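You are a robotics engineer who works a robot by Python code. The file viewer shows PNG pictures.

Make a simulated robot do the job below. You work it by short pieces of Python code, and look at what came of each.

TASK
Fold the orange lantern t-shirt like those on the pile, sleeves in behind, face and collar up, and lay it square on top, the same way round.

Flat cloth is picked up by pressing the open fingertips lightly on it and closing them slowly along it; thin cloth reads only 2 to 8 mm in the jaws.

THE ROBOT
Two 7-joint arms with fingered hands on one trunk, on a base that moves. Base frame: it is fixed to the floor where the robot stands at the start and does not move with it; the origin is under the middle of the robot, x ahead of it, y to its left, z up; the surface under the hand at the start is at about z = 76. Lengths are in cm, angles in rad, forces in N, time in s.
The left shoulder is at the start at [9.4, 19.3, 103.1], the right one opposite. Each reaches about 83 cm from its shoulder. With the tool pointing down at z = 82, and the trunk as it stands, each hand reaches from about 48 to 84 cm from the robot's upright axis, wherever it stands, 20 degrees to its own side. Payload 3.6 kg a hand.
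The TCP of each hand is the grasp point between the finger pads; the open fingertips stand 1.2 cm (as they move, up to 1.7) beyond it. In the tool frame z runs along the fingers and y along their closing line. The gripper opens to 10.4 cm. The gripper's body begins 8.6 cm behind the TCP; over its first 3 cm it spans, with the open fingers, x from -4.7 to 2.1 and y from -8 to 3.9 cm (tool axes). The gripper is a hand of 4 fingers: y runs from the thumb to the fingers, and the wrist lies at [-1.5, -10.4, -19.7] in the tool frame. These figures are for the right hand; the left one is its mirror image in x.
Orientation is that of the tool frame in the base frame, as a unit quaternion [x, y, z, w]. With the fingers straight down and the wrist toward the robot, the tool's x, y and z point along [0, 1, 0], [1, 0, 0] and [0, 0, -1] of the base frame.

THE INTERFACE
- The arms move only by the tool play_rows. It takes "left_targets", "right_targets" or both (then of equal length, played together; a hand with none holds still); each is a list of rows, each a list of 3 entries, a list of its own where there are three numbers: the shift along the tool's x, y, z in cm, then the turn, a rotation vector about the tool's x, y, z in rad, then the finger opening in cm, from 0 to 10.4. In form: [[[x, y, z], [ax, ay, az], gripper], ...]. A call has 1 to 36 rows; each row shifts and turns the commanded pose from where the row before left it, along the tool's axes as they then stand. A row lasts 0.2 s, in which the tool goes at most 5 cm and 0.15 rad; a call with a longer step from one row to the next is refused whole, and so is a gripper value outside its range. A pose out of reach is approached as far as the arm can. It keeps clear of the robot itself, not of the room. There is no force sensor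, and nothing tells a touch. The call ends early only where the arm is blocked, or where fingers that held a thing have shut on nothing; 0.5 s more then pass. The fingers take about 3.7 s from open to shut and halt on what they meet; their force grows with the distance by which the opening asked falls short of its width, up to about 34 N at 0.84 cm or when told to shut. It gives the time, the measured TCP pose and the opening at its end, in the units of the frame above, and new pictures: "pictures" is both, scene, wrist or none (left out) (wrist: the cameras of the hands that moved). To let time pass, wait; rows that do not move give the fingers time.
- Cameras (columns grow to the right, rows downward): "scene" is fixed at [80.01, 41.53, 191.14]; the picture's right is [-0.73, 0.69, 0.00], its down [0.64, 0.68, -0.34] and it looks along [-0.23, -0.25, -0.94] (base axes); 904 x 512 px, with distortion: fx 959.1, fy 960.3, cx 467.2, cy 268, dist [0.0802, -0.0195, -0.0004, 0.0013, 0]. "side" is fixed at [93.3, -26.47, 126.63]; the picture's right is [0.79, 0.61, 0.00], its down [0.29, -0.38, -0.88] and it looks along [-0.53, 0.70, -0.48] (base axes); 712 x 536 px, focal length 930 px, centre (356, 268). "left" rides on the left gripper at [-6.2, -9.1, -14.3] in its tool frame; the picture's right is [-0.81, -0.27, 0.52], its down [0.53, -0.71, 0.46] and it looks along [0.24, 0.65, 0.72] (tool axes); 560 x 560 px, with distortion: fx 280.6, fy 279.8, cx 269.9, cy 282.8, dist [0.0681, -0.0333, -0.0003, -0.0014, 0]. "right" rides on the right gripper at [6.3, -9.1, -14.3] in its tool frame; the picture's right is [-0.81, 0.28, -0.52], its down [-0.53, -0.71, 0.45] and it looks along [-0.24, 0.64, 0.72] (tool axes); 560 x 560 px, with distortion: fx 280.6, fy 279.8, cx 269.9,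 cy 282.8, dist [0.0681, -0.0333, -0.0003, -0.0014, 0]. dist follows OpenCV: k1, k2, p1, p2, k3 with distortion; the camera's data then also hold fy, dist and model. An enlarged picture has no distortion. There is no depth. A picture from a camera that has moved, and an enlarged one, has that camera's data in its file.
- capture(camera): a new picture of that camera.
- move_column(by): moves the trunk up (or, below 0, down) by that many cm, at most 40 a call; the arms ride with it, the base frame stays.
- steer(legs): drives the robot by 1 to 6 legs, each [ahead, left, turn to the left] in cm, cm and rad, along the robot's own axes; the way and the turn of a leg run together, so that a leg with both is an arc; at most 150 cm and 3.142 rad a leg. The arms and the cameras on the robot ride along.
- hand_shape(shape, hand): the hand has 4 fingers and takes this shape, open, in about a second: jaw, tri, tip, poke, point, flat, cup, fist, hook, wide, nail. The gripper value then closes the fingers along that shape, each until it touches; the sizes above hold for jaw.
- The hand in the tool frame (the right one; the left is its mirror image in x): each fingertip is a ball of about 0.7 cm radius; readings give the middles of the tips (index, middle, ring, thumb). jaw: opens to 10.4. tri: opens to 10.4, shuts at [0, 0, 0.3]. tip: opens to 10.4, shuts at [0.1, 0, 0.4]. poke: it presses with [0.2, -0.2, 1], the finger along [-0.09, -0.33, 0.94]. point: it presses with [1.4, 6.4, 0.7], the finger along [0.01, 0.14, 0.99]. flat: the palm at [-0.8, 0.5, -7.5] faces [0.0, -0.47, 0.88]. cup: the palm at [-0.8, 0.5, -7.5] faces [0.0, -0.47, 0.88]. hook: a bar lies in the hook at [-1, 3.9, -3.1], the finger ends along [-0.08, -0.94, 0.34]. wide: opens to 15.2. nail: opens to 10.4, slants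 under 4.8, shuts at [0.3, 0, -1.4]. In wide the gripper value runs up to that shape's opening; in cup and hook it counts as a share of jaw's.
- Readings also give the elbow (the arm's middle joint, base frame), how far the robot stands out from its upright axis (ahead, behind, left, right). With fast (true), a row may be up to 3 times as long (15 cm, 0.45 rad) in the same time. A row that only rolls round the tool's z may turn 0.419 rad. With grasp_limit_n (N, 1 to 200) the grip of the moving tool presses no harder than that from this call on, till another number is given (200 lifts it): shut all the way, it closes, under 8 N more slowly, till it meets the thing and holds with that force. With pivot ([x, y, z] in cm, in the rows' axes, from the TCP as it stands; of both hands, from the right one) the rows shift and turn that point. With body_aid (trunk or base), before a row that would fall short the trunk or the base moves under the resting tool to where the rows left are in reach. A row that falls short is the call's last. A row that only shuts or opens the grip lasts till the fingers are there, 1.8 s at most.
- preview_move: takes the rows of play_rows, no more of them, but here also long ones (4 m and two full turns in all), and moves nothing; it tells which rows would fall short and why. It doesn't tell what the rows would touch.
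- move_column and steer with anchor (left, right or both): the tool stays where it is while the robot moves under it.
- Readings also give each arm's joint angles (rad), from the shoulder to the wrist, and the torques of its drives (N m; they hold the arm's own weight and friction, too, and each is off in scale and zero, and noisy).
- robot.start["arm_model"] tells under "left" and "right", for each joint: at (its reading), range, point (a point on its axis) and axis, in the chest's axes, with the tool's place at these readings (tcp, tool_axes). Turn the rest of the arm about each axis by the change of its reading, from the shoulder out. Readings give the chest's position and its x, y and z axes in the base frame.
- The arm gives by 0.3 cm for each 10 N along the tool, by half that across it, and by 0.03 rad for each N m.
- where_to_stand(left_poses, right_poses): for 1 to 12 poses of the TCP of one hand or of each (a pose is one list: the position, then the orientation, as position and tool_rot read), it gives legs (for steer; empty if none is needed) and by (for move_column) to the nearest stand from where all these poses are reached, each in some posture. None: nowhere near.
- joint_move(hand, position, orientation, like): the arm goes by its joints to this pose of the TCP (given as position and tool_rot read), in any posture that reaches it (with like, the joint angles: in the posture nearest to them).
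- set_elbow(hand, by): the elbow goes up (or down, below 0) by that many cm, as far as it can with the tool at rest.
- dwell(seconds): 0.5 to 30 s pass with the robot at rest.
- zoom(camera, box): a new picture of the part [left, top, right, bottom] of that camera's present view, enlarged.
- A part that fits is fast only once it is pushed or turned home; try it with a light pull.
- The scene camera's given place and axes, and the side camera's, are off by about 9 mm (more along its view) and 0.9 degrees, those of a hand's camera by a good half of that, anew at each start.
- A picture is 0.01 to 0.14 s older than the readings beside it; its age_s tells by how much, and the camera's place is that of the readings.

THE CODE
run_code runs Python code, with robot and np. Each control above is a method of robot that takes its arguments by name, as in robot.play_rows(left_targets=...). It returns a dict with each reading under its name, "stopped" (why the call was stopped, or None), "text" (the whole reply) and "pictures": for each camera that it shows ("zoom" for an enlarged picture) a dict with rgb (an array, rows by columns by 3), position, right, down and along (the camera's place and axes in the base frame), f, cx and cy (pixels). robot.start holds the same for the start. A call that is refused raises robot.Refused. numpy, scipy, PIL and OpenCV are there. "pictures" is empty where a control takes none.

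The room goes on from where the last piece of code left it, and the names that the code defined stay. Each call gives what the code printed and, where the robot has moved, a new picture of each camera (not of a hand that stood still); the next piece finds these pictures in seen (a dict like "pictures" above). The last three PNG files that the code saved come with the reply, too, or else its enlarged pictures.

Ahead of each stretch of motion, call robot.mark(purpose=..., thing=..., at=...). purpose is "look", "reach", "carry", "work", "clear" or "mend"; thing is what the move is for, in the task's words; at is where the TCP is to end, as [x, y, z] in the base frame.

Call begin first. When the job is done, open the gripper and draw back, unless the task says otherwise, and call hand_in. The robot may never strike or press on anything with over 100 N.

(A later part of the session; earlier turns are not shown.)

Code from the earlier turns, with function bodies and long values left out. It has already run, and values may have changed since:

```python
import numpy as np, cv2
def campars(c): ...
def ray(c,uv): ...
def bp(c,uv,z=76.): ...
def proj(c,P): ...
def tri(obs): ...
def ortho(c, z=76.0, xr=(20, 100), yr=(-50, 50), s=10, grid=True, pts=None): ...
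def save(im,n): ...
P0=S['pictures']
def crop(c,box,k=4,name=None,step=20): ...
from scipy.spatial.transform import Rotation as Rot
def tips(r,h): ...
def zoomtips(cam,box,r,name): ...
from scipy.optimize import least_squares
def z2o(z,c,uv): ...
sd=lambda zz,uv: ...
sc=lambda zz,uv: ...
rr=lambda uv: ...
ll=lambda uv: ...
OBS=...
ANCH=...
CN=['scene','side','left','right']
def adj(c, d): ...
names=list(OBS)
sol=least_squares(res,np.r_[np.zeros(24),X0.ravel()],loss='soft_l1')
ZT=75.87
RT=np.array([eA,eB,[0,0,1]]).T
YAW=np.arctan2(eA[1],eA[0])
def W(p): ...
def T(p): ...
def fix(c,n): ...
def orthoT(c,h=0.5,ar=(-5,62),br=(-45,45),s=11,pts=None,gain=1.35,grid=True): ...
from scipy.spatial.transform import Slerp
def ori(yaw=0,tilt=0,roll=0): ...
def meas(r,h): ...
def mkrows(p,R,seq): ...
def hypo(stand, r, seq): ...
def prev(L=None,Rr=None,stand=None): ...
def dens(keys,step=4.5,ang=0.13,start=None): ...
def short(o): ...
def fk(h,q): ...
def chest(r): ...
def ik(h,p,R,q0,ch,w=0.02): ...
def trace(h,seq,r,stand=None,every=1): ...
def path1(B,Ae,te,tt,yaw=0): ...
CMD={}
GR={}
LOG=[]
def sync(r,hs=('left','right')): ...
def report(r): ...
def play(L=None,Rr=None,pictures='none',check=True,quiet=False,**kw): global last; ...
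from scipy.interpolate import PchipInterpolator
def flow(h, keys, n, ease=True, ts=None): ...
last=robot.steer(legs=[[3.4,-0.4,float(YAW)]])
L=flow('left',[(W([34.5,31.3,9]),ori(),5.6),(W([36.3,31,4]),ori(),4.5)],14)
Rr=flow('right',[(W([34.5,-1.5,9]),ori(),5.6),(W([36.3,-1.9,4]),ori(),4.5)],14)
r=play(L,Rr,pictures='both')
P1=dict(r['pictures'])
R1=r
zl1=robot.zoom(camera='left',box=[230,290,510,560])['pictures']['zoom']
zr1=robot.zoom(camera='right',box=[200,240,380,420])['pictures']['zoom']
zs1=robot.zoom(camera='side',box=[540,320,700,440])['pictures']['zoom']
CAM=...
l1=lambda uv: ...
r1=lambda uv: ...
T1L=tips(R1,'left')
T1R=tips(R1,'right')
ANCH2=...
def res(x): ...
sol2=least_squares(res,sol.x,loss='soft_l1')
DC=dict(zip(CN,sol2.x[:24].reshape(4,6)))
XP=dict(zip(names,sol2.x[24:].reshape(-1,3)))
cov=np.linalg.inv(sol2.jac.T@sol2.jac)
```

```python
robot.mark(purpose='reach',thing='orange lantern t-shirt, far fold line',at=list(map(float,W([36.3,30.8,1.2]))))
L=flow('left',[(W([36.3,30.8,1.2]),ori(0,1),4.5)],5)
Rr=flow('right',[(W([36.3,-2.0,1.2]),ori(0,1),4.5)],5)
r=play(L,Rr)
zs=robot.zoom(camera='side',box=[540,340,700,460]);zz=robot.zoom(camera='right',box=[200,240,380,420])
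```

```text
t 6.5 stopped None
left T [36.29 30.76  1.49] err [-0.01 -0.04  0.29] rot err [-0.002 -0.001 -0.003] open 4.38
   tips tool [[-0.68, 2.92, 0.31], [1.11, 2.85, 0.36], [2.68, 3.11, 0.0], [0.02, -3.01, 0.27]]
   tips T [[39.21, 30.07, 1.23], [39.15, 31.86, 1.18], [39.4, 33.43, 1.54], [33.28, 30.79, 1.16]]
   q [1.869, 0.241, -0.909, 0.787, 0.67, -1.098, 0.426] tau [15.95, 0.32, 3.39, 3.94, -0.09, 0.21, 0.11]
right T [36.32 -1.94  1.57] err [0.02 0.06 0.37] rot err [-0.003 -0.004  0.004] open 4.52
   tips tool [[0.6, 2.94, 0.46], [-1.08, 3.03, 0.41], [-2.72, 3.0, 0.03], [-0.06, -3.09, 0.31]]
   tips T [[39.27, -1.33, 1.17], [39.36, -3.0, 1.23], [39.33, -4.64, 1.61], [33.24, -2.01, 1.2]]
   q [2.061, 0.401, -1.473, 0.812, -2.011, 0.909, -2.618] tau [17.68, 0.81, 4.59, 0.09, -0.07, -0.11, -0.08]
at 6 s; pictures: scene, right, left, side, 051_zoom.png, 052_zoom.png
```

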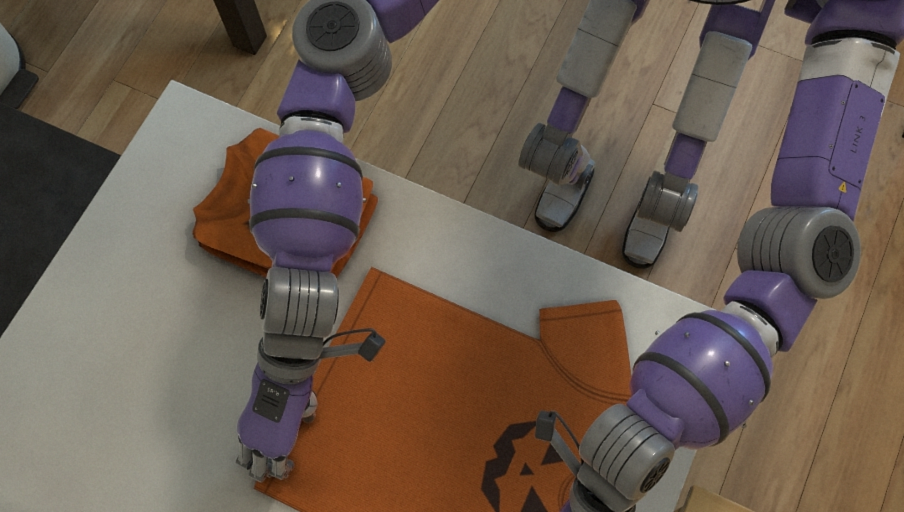

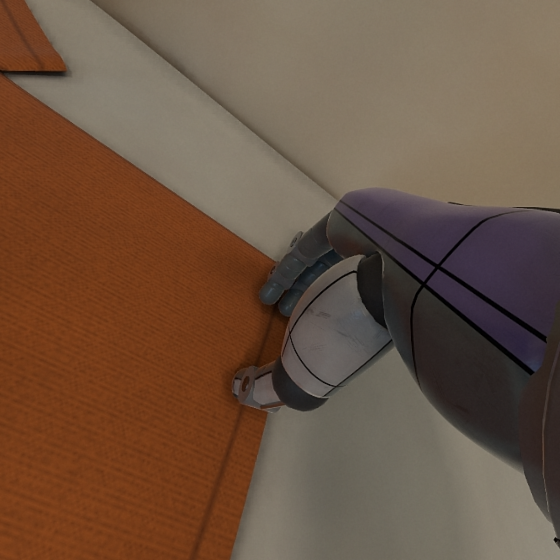

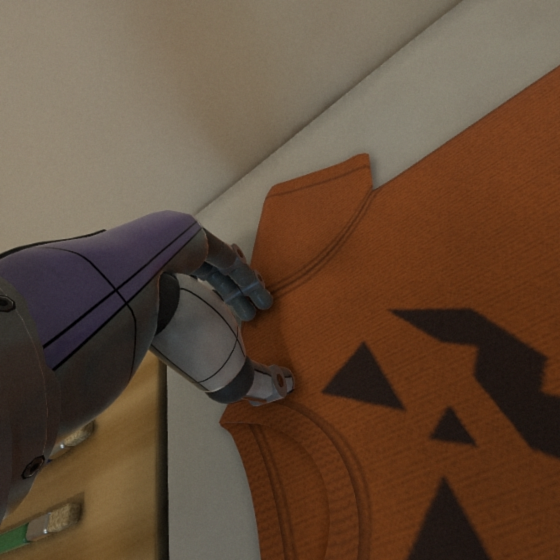

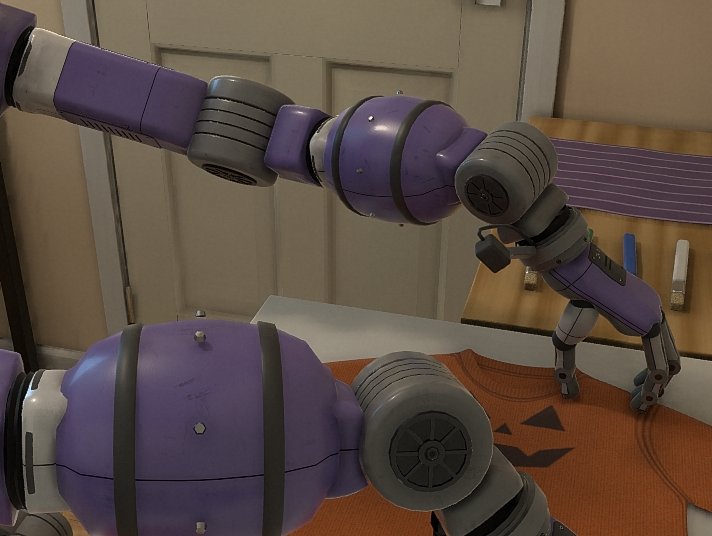

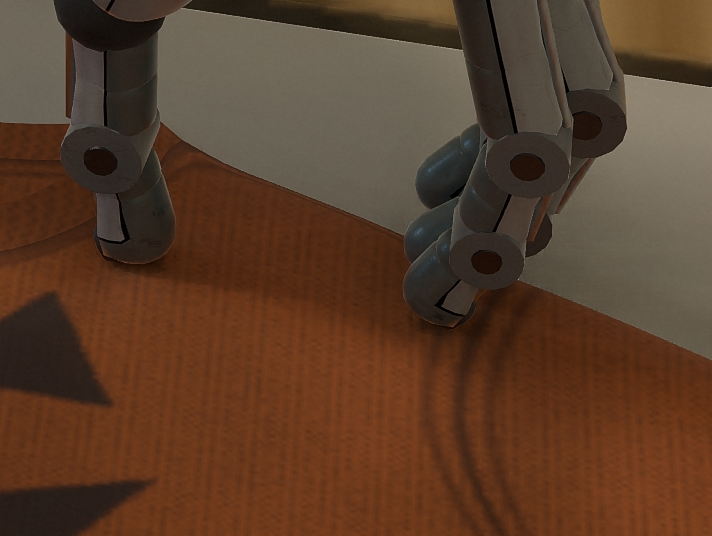

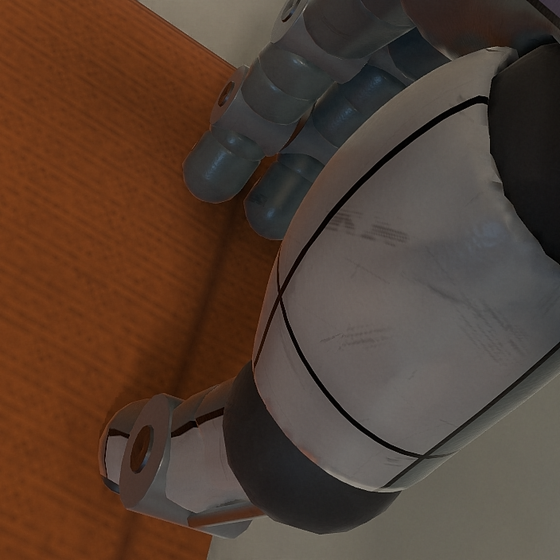

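```python
print(robot.capture(camera='side')['text'][:60])
def hold(h,gs): return [(CMD[h][0],CMD[h][1],g) for g in gs]
robot.mark(purpose='work',thing='pinch the t-shirt at the far fold line',at=list(map(float,CMD['left'][0])))
gs=[4.1,3.7,3.3,2.9,2.5,2.1,1.7,1.3,0,0]
r=play(hold('left',gs),hold('right',gs))
zs=robot.zoom(camera='side',box=[540,340,700,460]);zz=robot.zoom(camera='right',box=[180,240,360,420]);zz=robot.zoom(camera='left',box=[180,250,360,430])
```

```text
taken
t 10.0 stopped None
left T [36.25 30.82  1.42] err [-0.05  0.02  0.22] rot err [-0.003 -0.004 -0.003] open 0.49
   tips tool [[-0.6, 1.23, 0.38], [1.08, 0.59, 0.22], [2.71, 0.5, 0.04], [-0.16, 0.06, -0.07]]
   tips T [[37.49, 30.21, 1.07], [36.85, 31.9, 1.21], [36.76, 33.53, 1.38], [36.31, 30.66, 1.49]]
   q [1.866, 0.243, -0.909, 0.794, 0.668, -1.098, 0.429] tau [16.52, 0.33, 3.4, 3.71, 0.06, 0.18, 0.01]
right T [36.35 -1.91  1.49] err [0.05 0.09 0.29] rot err [ 0.001 -0.009  0.004] open 0.67
   tips tool [[0.38, 1.2, 0.43], [-1.04, 0.96, 0.32], [-2.7, 0.62, -0.01], [0.03, -0.27, 0.07]]
   tips T [[37.56, -1.53, 1.09], [37.32, -2.95, 1.19], [36.98, -4.61, 1.51], [36.08, -1.89, 1.41]]
   q [2.059, 0.405, -1.475, 0.819, -2.016, 0.904, -2.609] tau [17.82, 1.62, 4.32, -0.07, -0.04, 0.14, -0.02]
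at 11 s; pictures: scene, right, left, side, 057_zoom.png, 058_zoom.png, 059_zoom.png
```

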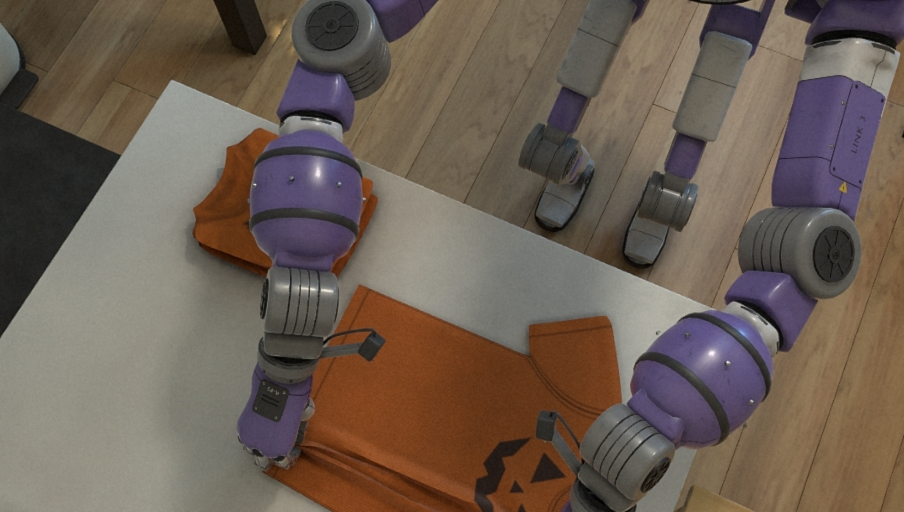

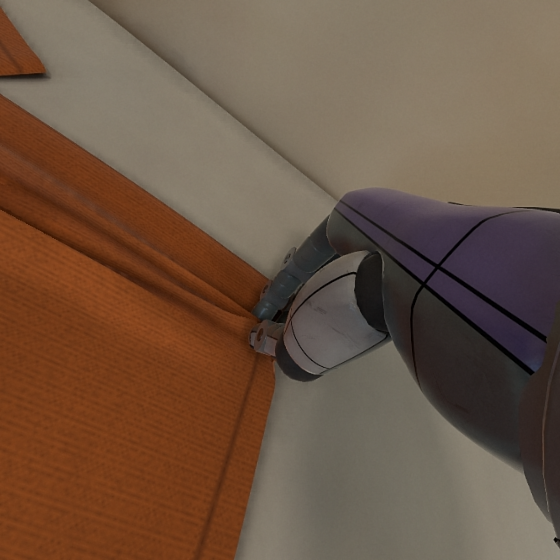

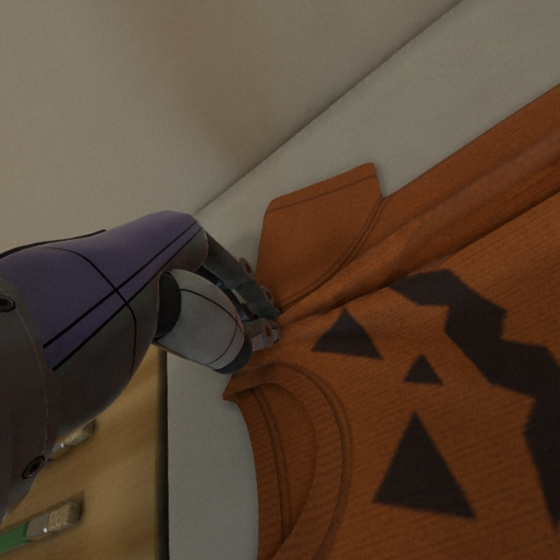

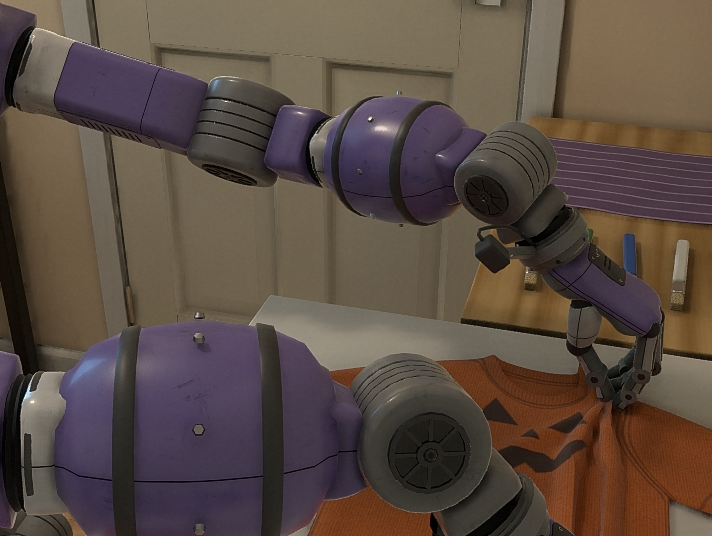

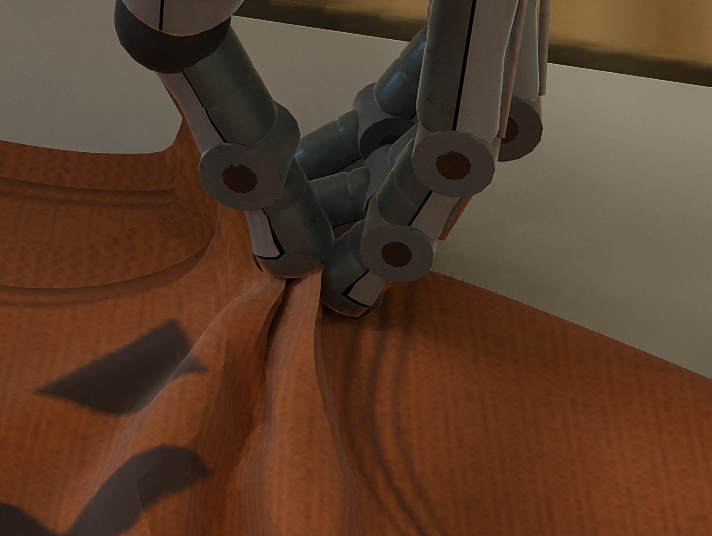

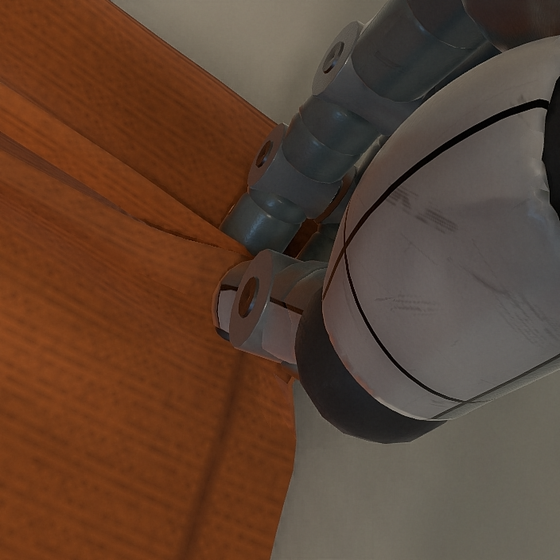

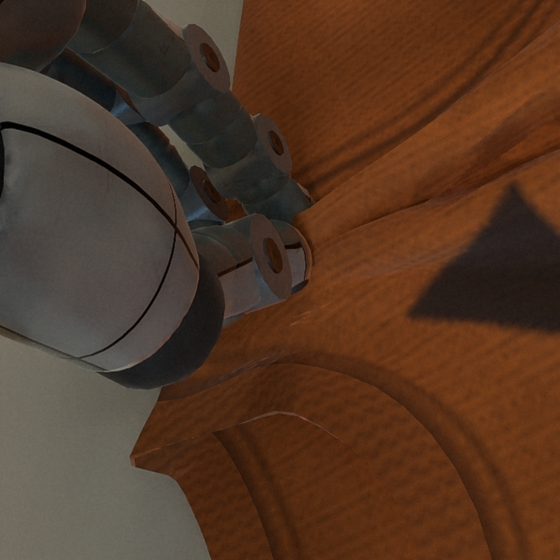

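```python
print(last['t'],GR)
robot.mark(purpose='work',thing='lift the t-shirt by its far fold line to turn it over',at=list(map(float,W([42,31,34]))))
L=flow('left',[(W([36.6,30.9,5]),ori(0,3),0),(W([37.6,31.0,12]),ori(0,9),0)],8)
Rr=flow('right',[(W([36.6,-2.1,5]),ori(0,3),0),(W([37.6,-2.2,12]),ori(0,9),0)],8)
r=play(L,Rr)
```

```text
10.0 {'left': 0, 'right': 0}
t 12.8 stopped None
left T [37.57 31.01 12.06] err [-0.03  0.01  0.06] rot err [ 0.001 -0.002  0.002] open 0.09
   tips tool [[-0.6, 1.04, 0.4], [0.86, 0.2, 0.06], [2.64, 0.21, 0.06], [-0.29, 0.03, 0.01]]
   tips T [[38.66, 30.41, 11.83], [37.77, 31.87, 12.03], [37.78, 33.65, 12.04], [37.6, 30.72, 12.05]]
   q [1.962, 0.295, -0.86, 0.956, 0.623, -1.194, 0.473] tau [18.61, -0.02, 4.45, 4.34, -0.4, 0.54, 0.1]
right T [37.65 -2.14 12.07] err [0.05 0.06 0.07] rot err [-0.002  0.006  0.005] open 0.17
   tips tool [[0.59, 1.35, 0.44], [-1.22, 0.83, 0.4], [-2.75, 0.25, 0.02], [0.2, -0.3, 0.09]]
   tips T [[39.05, -1.54, 11.84], [38.53, -3.35, 11.8], [37.91, -4.89, 12.09], [37.36, -1.94, 11.94]]
   q [2.203, 0.475, -1.45, 0.956, -2.054, 0.97, -2.553] tau [21.59, 0.67, 5.61, 0.29, -0.63, -0.79, 0.09]
at 13 s; pictures: scene, right, left, side
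```

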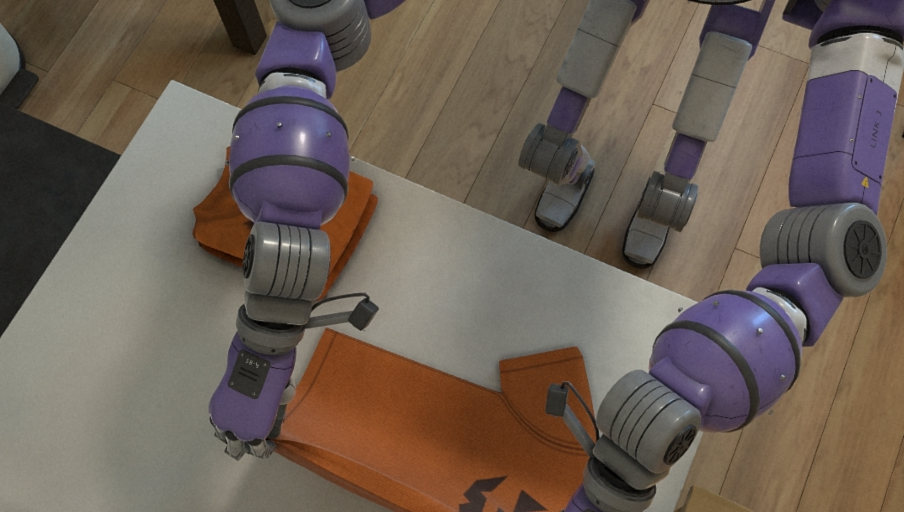

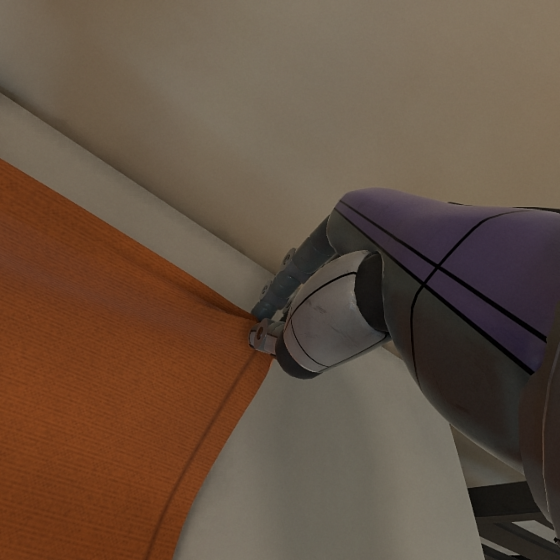

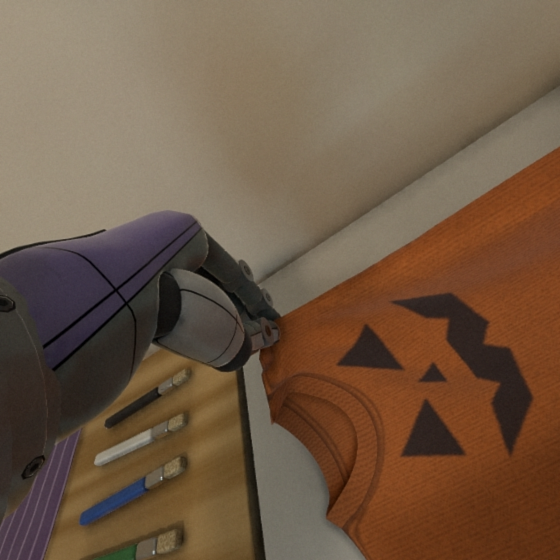

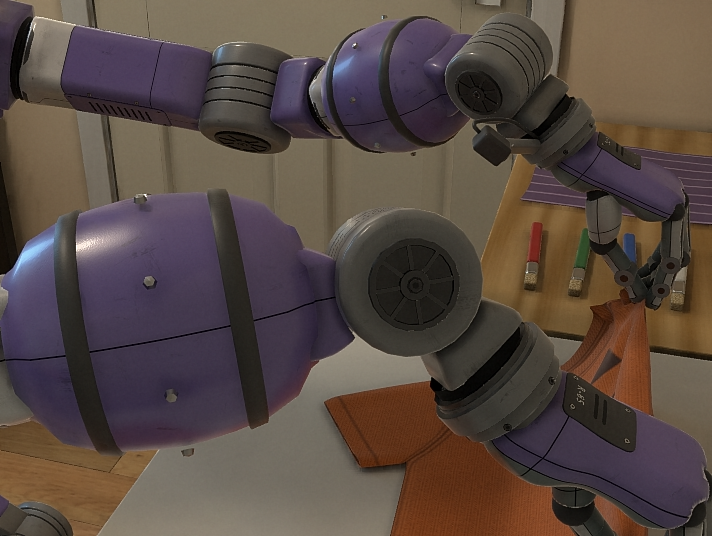

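```python
zz=robot.zoom(camera='scene',box=[220,330,470,512]);zz=robot.zoom(camera='side',box=[560,260,700,400]);zz=robot.zoom(camera='right',box=[130,280,410,560])
```

```text
at 13 s; pictures: 064_zoom.png, 065_zoom.png, 066_zoom.png
```

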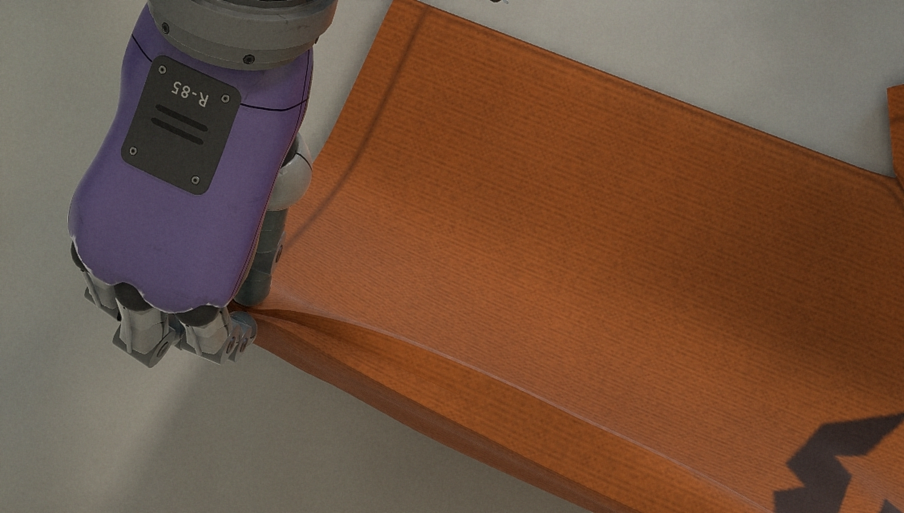

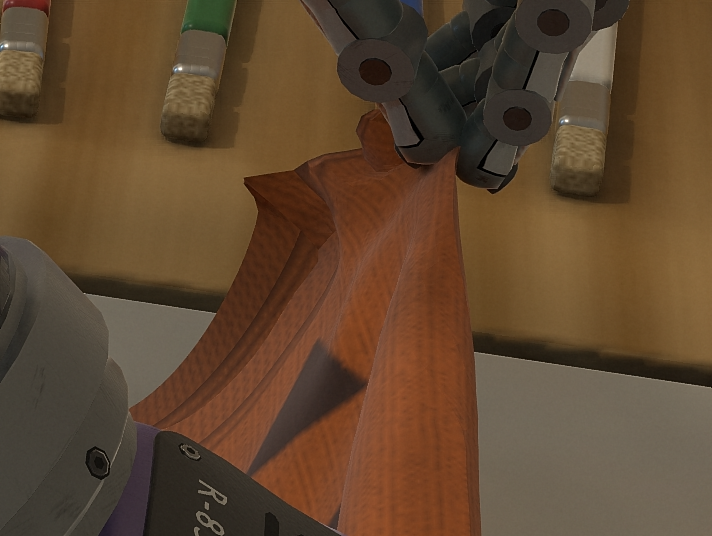

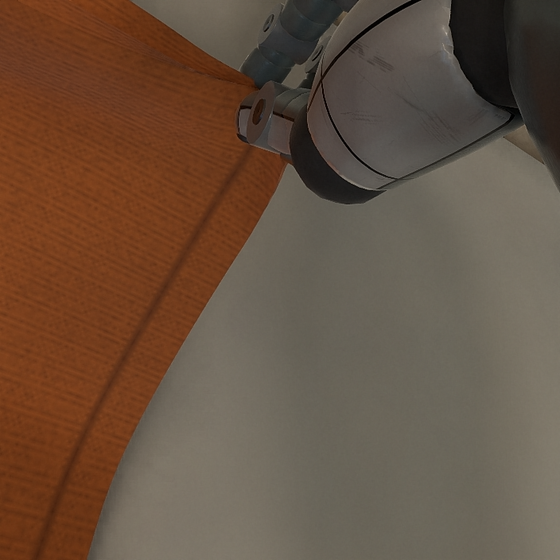

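```python
L=flow('left',[(W([40,31.0,22]),ori(0,17),0),(W([42,31.0,32.5]),ori(0,25),0)],13)
Rr=flow('right',[(W([40,-2.2,22]),ori(0,17),0),(W([42,-2.2,32.5]),ori(0,25),0)],13)
r=play(L,Rr)
```

```text
t 15.9 stopped None
left T [41.92 31.04 32.57] err [-0.08  0.04  0.07] rot err [ 0.001 -0.002  0.   ] open 0.09
   tips tool [[-0.62, 1.28, 0.54], [0.86, 0.2, 0.06], [2.64, 0.21, 0.06], [-0.29, 0.03, 0.01]]
   tips T [[43.31, 30.42, 32.62], [42.13, 31.9, 32.6], [42.14, 33.68, 32.61], [41.95, 30.75, 32.57]]
   q [2.327, 0.159, -0.806, 0.613, 0.618, -1.061, 0.325] tau [18.55, -0.14, 3.02, 4.41, -0.3, 0.85, 0.09]
right T [42.01 -2.15 32.53] err [0.01 0.05 0.03] rot err [-0. -0. -0.] open 0.12
   tips tool [[0.59, 1.35, 0.44], [-1.15, 0.78, 0.27], [-2.75, 0.25, 0.02], [0.28, -0.2, -0.05]]
   tips T [[43.42, -1.56, 32.7], [42.83, -3.3, 32.62], [42.24, -4.9, 32.62], [41.81, -1.87, 32.49]]
   q [2.468, 0.314, -1.365, 0.632, -2.025, 0.918, -2.751] tau [21.68, 0.57, 4.39, 0.53, -0.47, -1.21, 0.01]
at 16 s; pictures: scene, right, left, side
```

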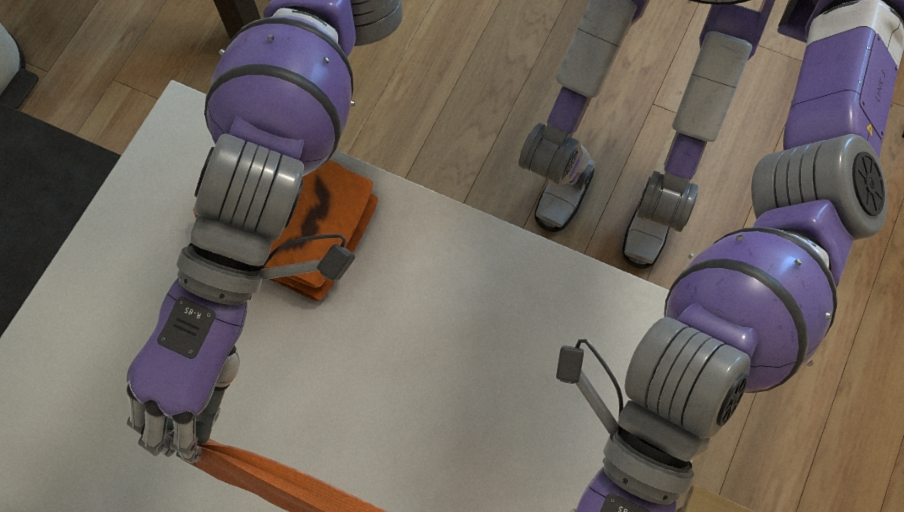

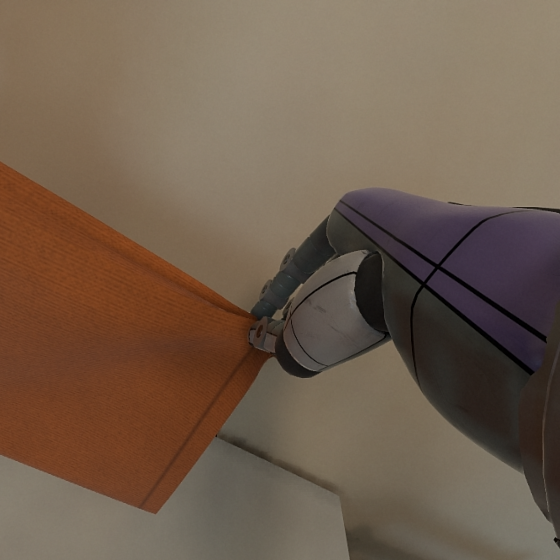

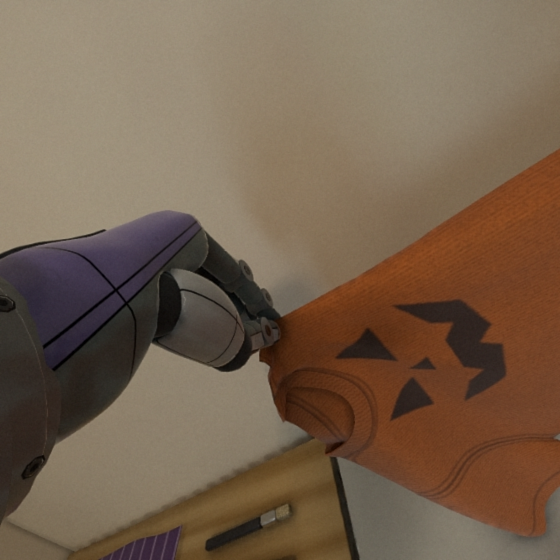

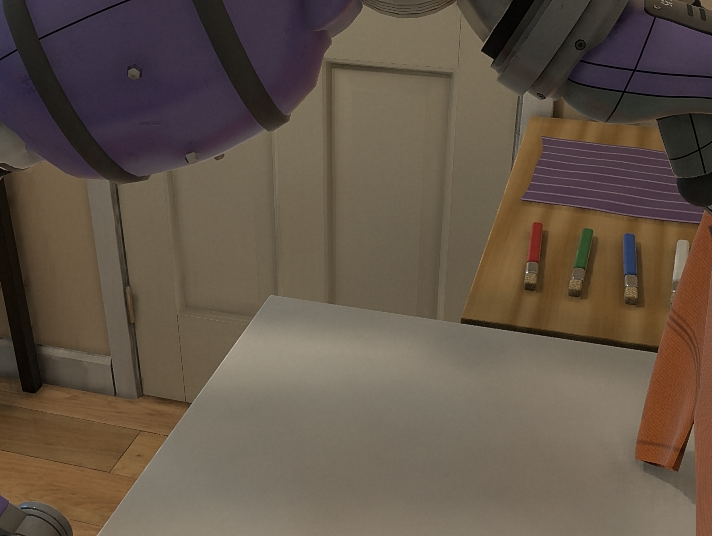

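```python
def cap(n): return fix(robot.capture(camera=n)['pictures'][n],n)
def zm(n,box): return fix(robot.zoom(camera=n,box=box)['pictures']['zoom'],n)
cl,cs,cr,cc=cap('left'),cap('side'),cap('right'),cap('scene')
a=zm('side',[560,380,712,500]);b=zm('left',[400,400,560,560])
X,e=tri([(cl,(548,537)),(cs,(637,458))]);print(T(X),e)
X,e=tri([(cl,(548,537)),(cs,(678,470))]);print(T(X),e)
p,v=ray(cr,[(157,513)]);p=T(p);v=v[0]@RT
for B in(-3,-3.9):print('hem corner',p+v*(B-p[1])/v[1])
for h in (9,10,11,12):print('hem corner',p+v*(h-p[2])/v[2])
```

```text
[38.873 22.44   1.18 ] [0.3026597279689917, 0.30265972796902374]
[40.75  22.475  0.178] [1.8338193028755798, 1.8338193028755791]
hem corner [37.664 -3.    19.736]
hem corner [38.954 -3.9   16.766]
hem corner [42.325 -6.253  9.   ]
hem corner [41.891 -5.95  10.   ]
hem corner [41.457 -5.647 11.   ]
hem corner [41.023 -5.344 12.   ]
at 17 s; pictures: 074_zoom.png, 075_zoom.png
```

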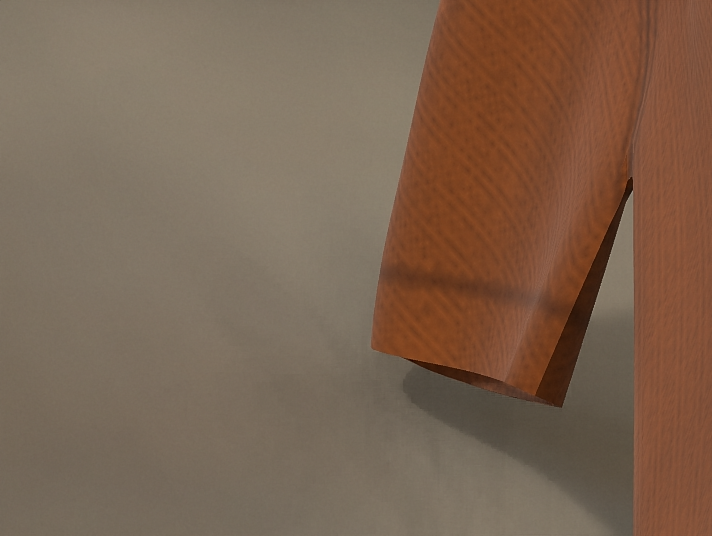

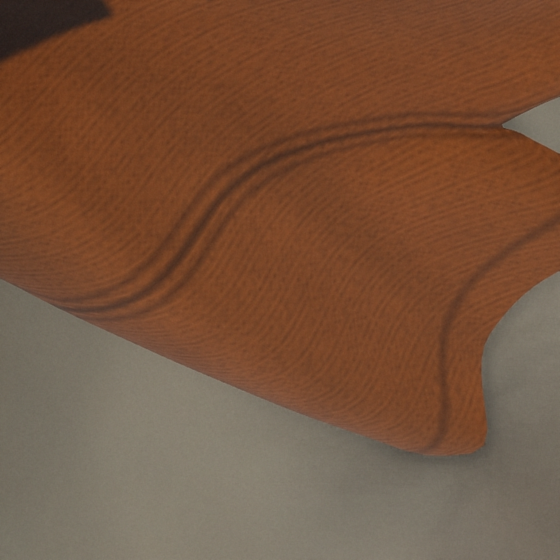

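```python
def lay(B): return [(W([45.2,B,32.3]),ori(0,36),0),(W([42.5,B,30.6]),ori(0,33),0),(W([37,B,28.5]),ori(0,28),0),(W([31.5,B,24]),ori(0,24),0)]
def lay2(B): return [(W([26,B,19.3]),ori(0,20),0),(W([15,B,9]),ori(0,14),0),(W([9.8,B,3.8]),ori(0,10),0),(W([7.8,B,2.0]),ori(0,8),0)]
o=prev(lay(33.2)+lay2(33.2),lay(0)+lay2(0));print(short(o))
if 'fall short' not in o['text']:
    robot.mark(purpose='work',thing='lay the t-shirt face down with one side folded in',at=list(map(float,W([7.8,33.2,2]))))
    ts=np.array([0,0.32,0.55,0.78,1.0])
    r=play(flow('left',lay(33.2),16,ts=ts),flow('right',lay(0),16,ts=ts))
```

```text
left: ok | right: ok
t 20.4 stopped None
left T [31.39 33.24 24.03] err [-0.11  0.04  0.03] rot err [ 0.002 -0.004 -0.   ] open 0.06
   tips tool [[-0.62, 1.28, 0.54], [0.86, 0.2, 0.06], [2.64, 0.21, 0.06], [-0.29, 0.03, 0.01]]
   tips T [[32.78, 32.62, 24.06], [31.6, 34.1, 24.06], [31.61, 35.88, 24.07], [31.43, 32.95, 24.03]]
   q [1.948, 0.562, -0.81, 1.566, 0.578, -1.358, 0.668] tau [16.34, 0.38, 6.17, 2.59, -0.5, 0.55, 0.06]
right T [31.44  0.08 24.  ] err [-0.06  0.08  0.  ] rot err [-0.004 -0.001 -0.003] open 0.06
   tips tool [[0.7, 1.46, 0.52], [-1.21, 0.38, 0.19], [-2.75, 0.25, 0.02], [0.41, -0.13, 0.05]]
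   tips T [[32.99, 0.77, 24.12], [31.86, -1.13, 23.99], [31.67, -2.67, 24.09], [31.34, 0.49, 23.9]]
   q [2.367, 0.716, -1.468, 1.567, -2.299, 1.107, -2.147] tau [18.66, 1.03, 7.28, -0.73, -0.92, -0.44, 0.08]
at 21 s; pictures: scene, right, left, side
```

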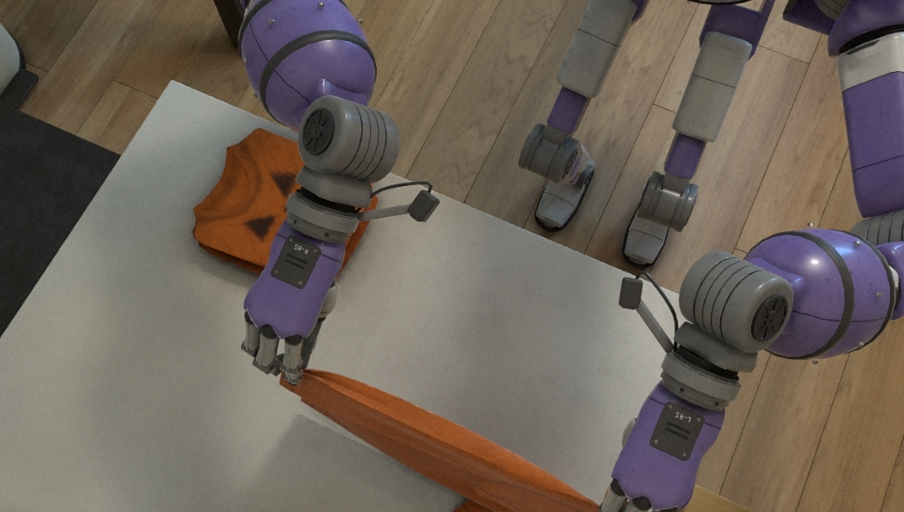

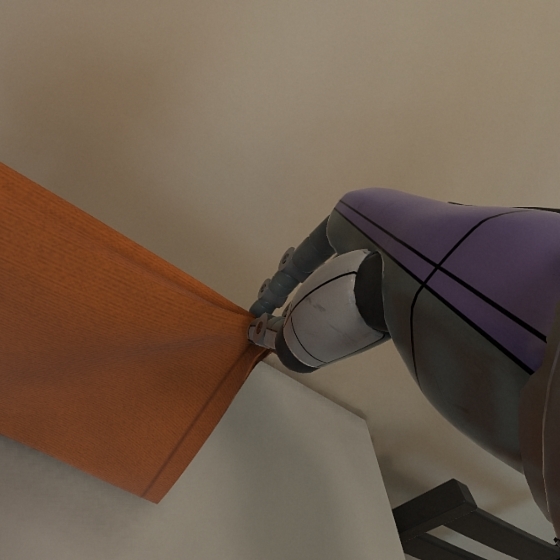

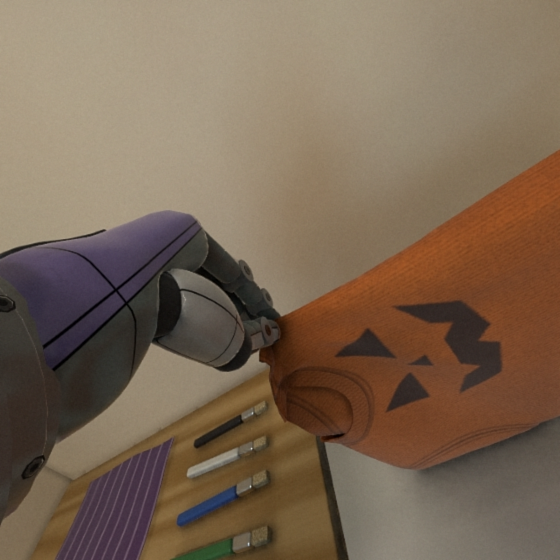

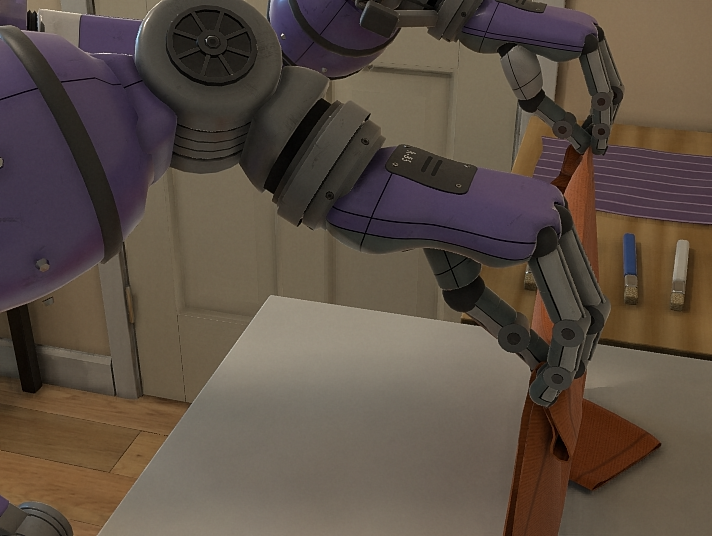

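```python
a=zm('side',[470,340,690,536]);b=zm('scene',[240,330,420,440])
cs=cap('side');print(T(bp(cs,[(661,445),(590,490)],ZT+0.4)))
```

```text
[[41.219 25.885  0.4  ]
 [35.702 18.473  0.4  ]]
at 22 s; pictures: 080_zoom.png, 081_zoom.png
```

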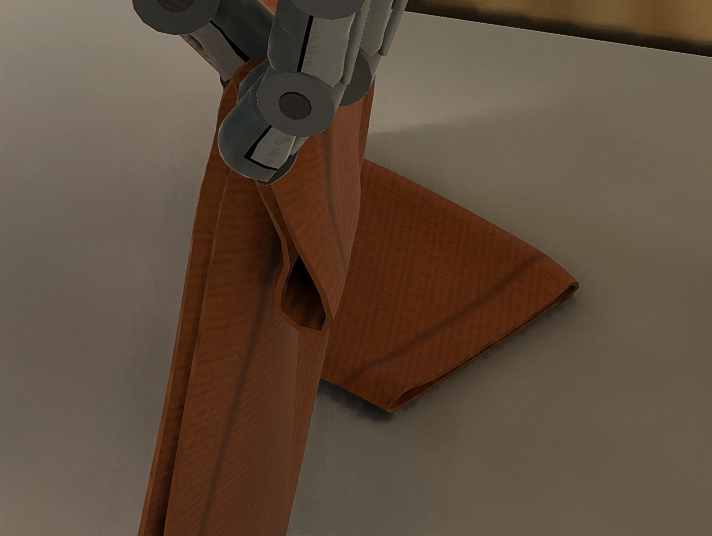

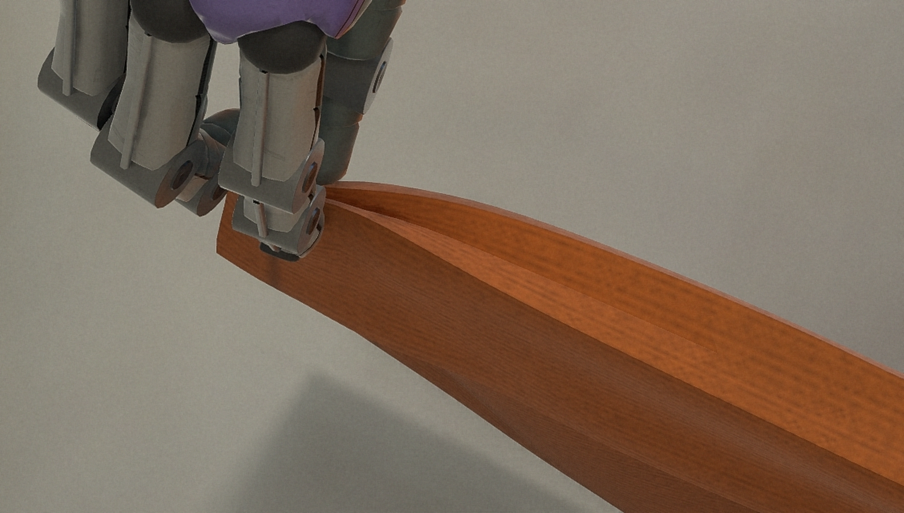

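```python
r=play(flow('left',lay2(33.2),18),flow('right',lay2(0),18))
save(orthoT(cap('scene'),h=0.7,ar=(-3,48),br=(-12,43),s=16),'a.png')
```

```text
t 25.7 stopped None
left T [ 7.79 33.21  2.  ] err [-0.01  0.01  0.  ] rot err [ 0.002 -0.002 -0.002] open 0.06
   tips tool [[-0.62, 1.28, 0.54], [0.86, 0.2, 0.06], [2.64, 0.21, 0.06], [-0.25, 0.14, -0.16]]
   tips T [[9.13, 32.58, 1.64], [8.0, 34.07, 1.97], [8.01, 35.85, 1.98], [7.91, 32.96, 2.18]]
   q [1.349, 0.967, -0.901, 2.398, 0.473, -1.52, 1.134] tau [9.18, 4.35, 5.67, 2.45, -0.52, 0.19, -0.01]
right T [7.77 0.03 2.06] err [-0.03  0.03  0.06] rot err [-0.     0.001 -0.001] open 0.06
   tips tool [[0.7, 1.46, 0.52], [-1.21, 0.38, 0.19], [-2.75, 0.25, 0.02], [0.47, -0.13, 0.03]]
   tips T [[9.28, 0.73, 1.75], [8.17, -1.18, 1.92], [8.01, -2.72, 2.08], [7.64, 0.5, 2.01]]
   q [2.044, 1.068, -1.681, 2.402, -2.597, 1.342, -1.646] tau [10.77, 2.57, 5.88, 0.79, -0.49, 0.32, -0.01]
at 26 s; pictures: scene, right, left, side, a.png
```

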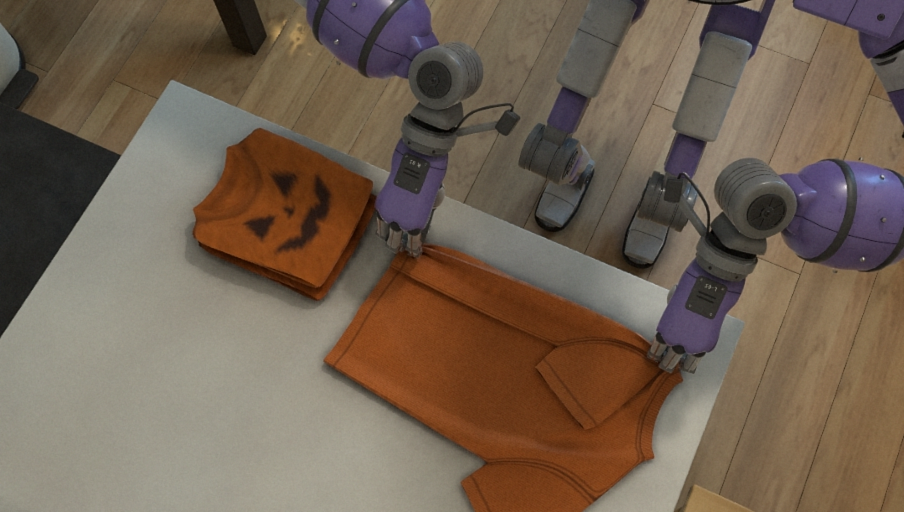

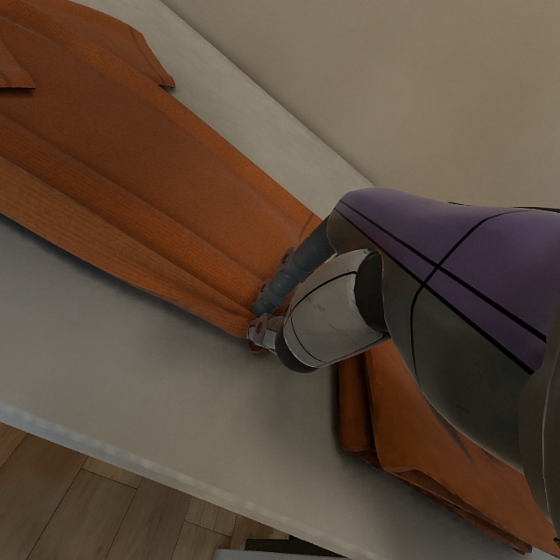

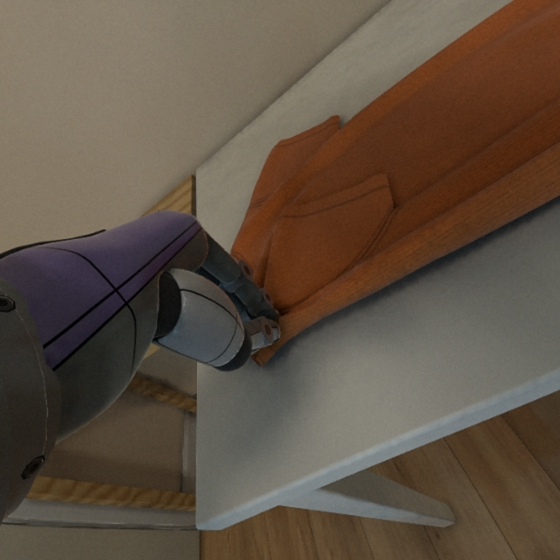

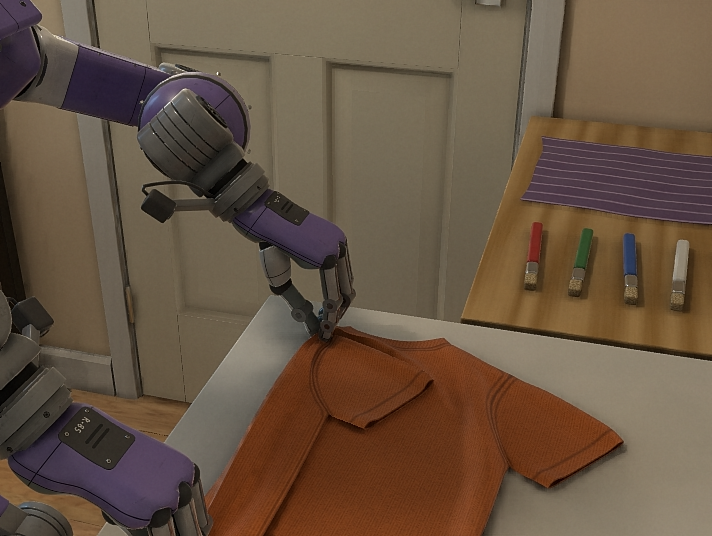

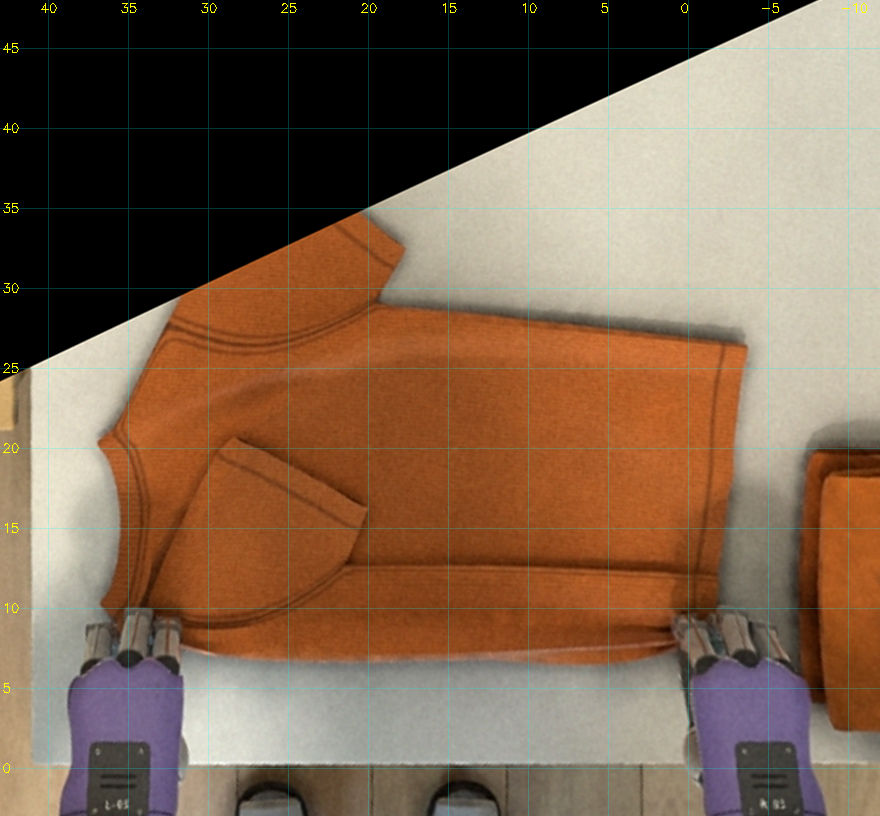

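```python
a=zm('scene',[300,230,560,480]);b=zm('side',[240,310,640,536]);c=zm('right',[80,50,360,330])
```

```text
at 26 s; pictures: 087_zoom.png, 088_zoom.png, 089_zoom.png
```

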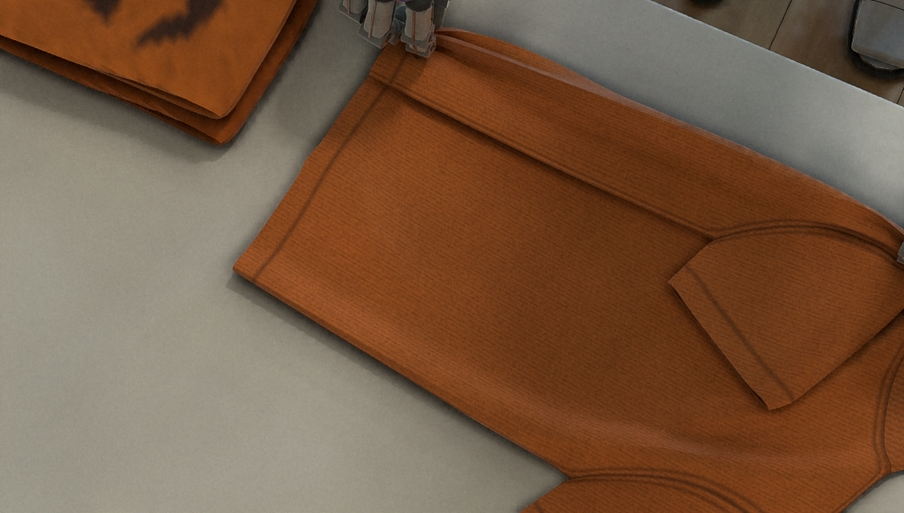

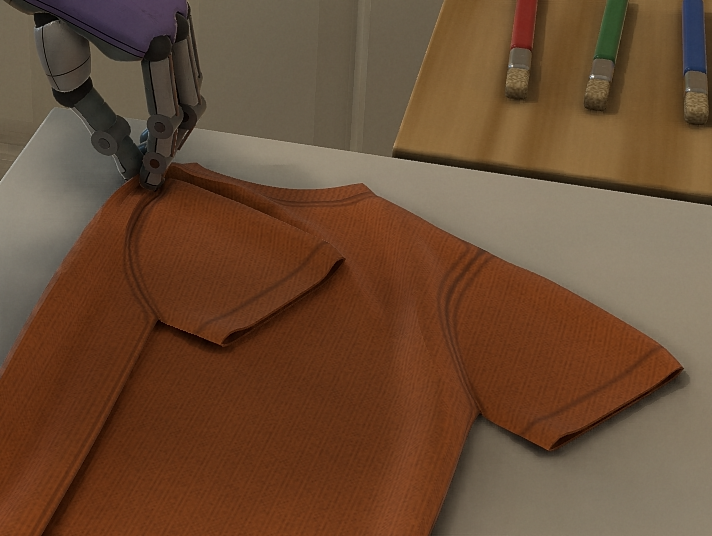

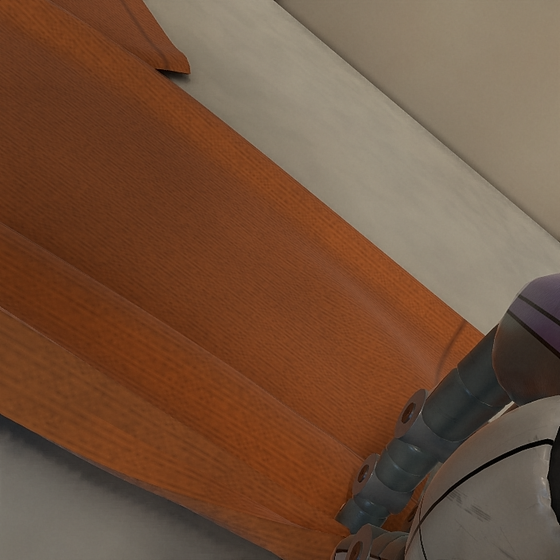

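```python
def bright(c,name,g=1.7,gam=0.8):
    save((np.clip((c['rgb']/255.)**gam*g*0.8,0,1)*255).astype(np.uint8),name)
a=zm('scene',[305,300,425,400]);bright(a,'a.png');b=zm('scene',[400,390,530,490]);bright(b,'b.png');c=zm('left',[300,0,560,260]);bright(c,'c.png')
```

```text
at 26 s; pictures: a.png, b.png, c.png
```

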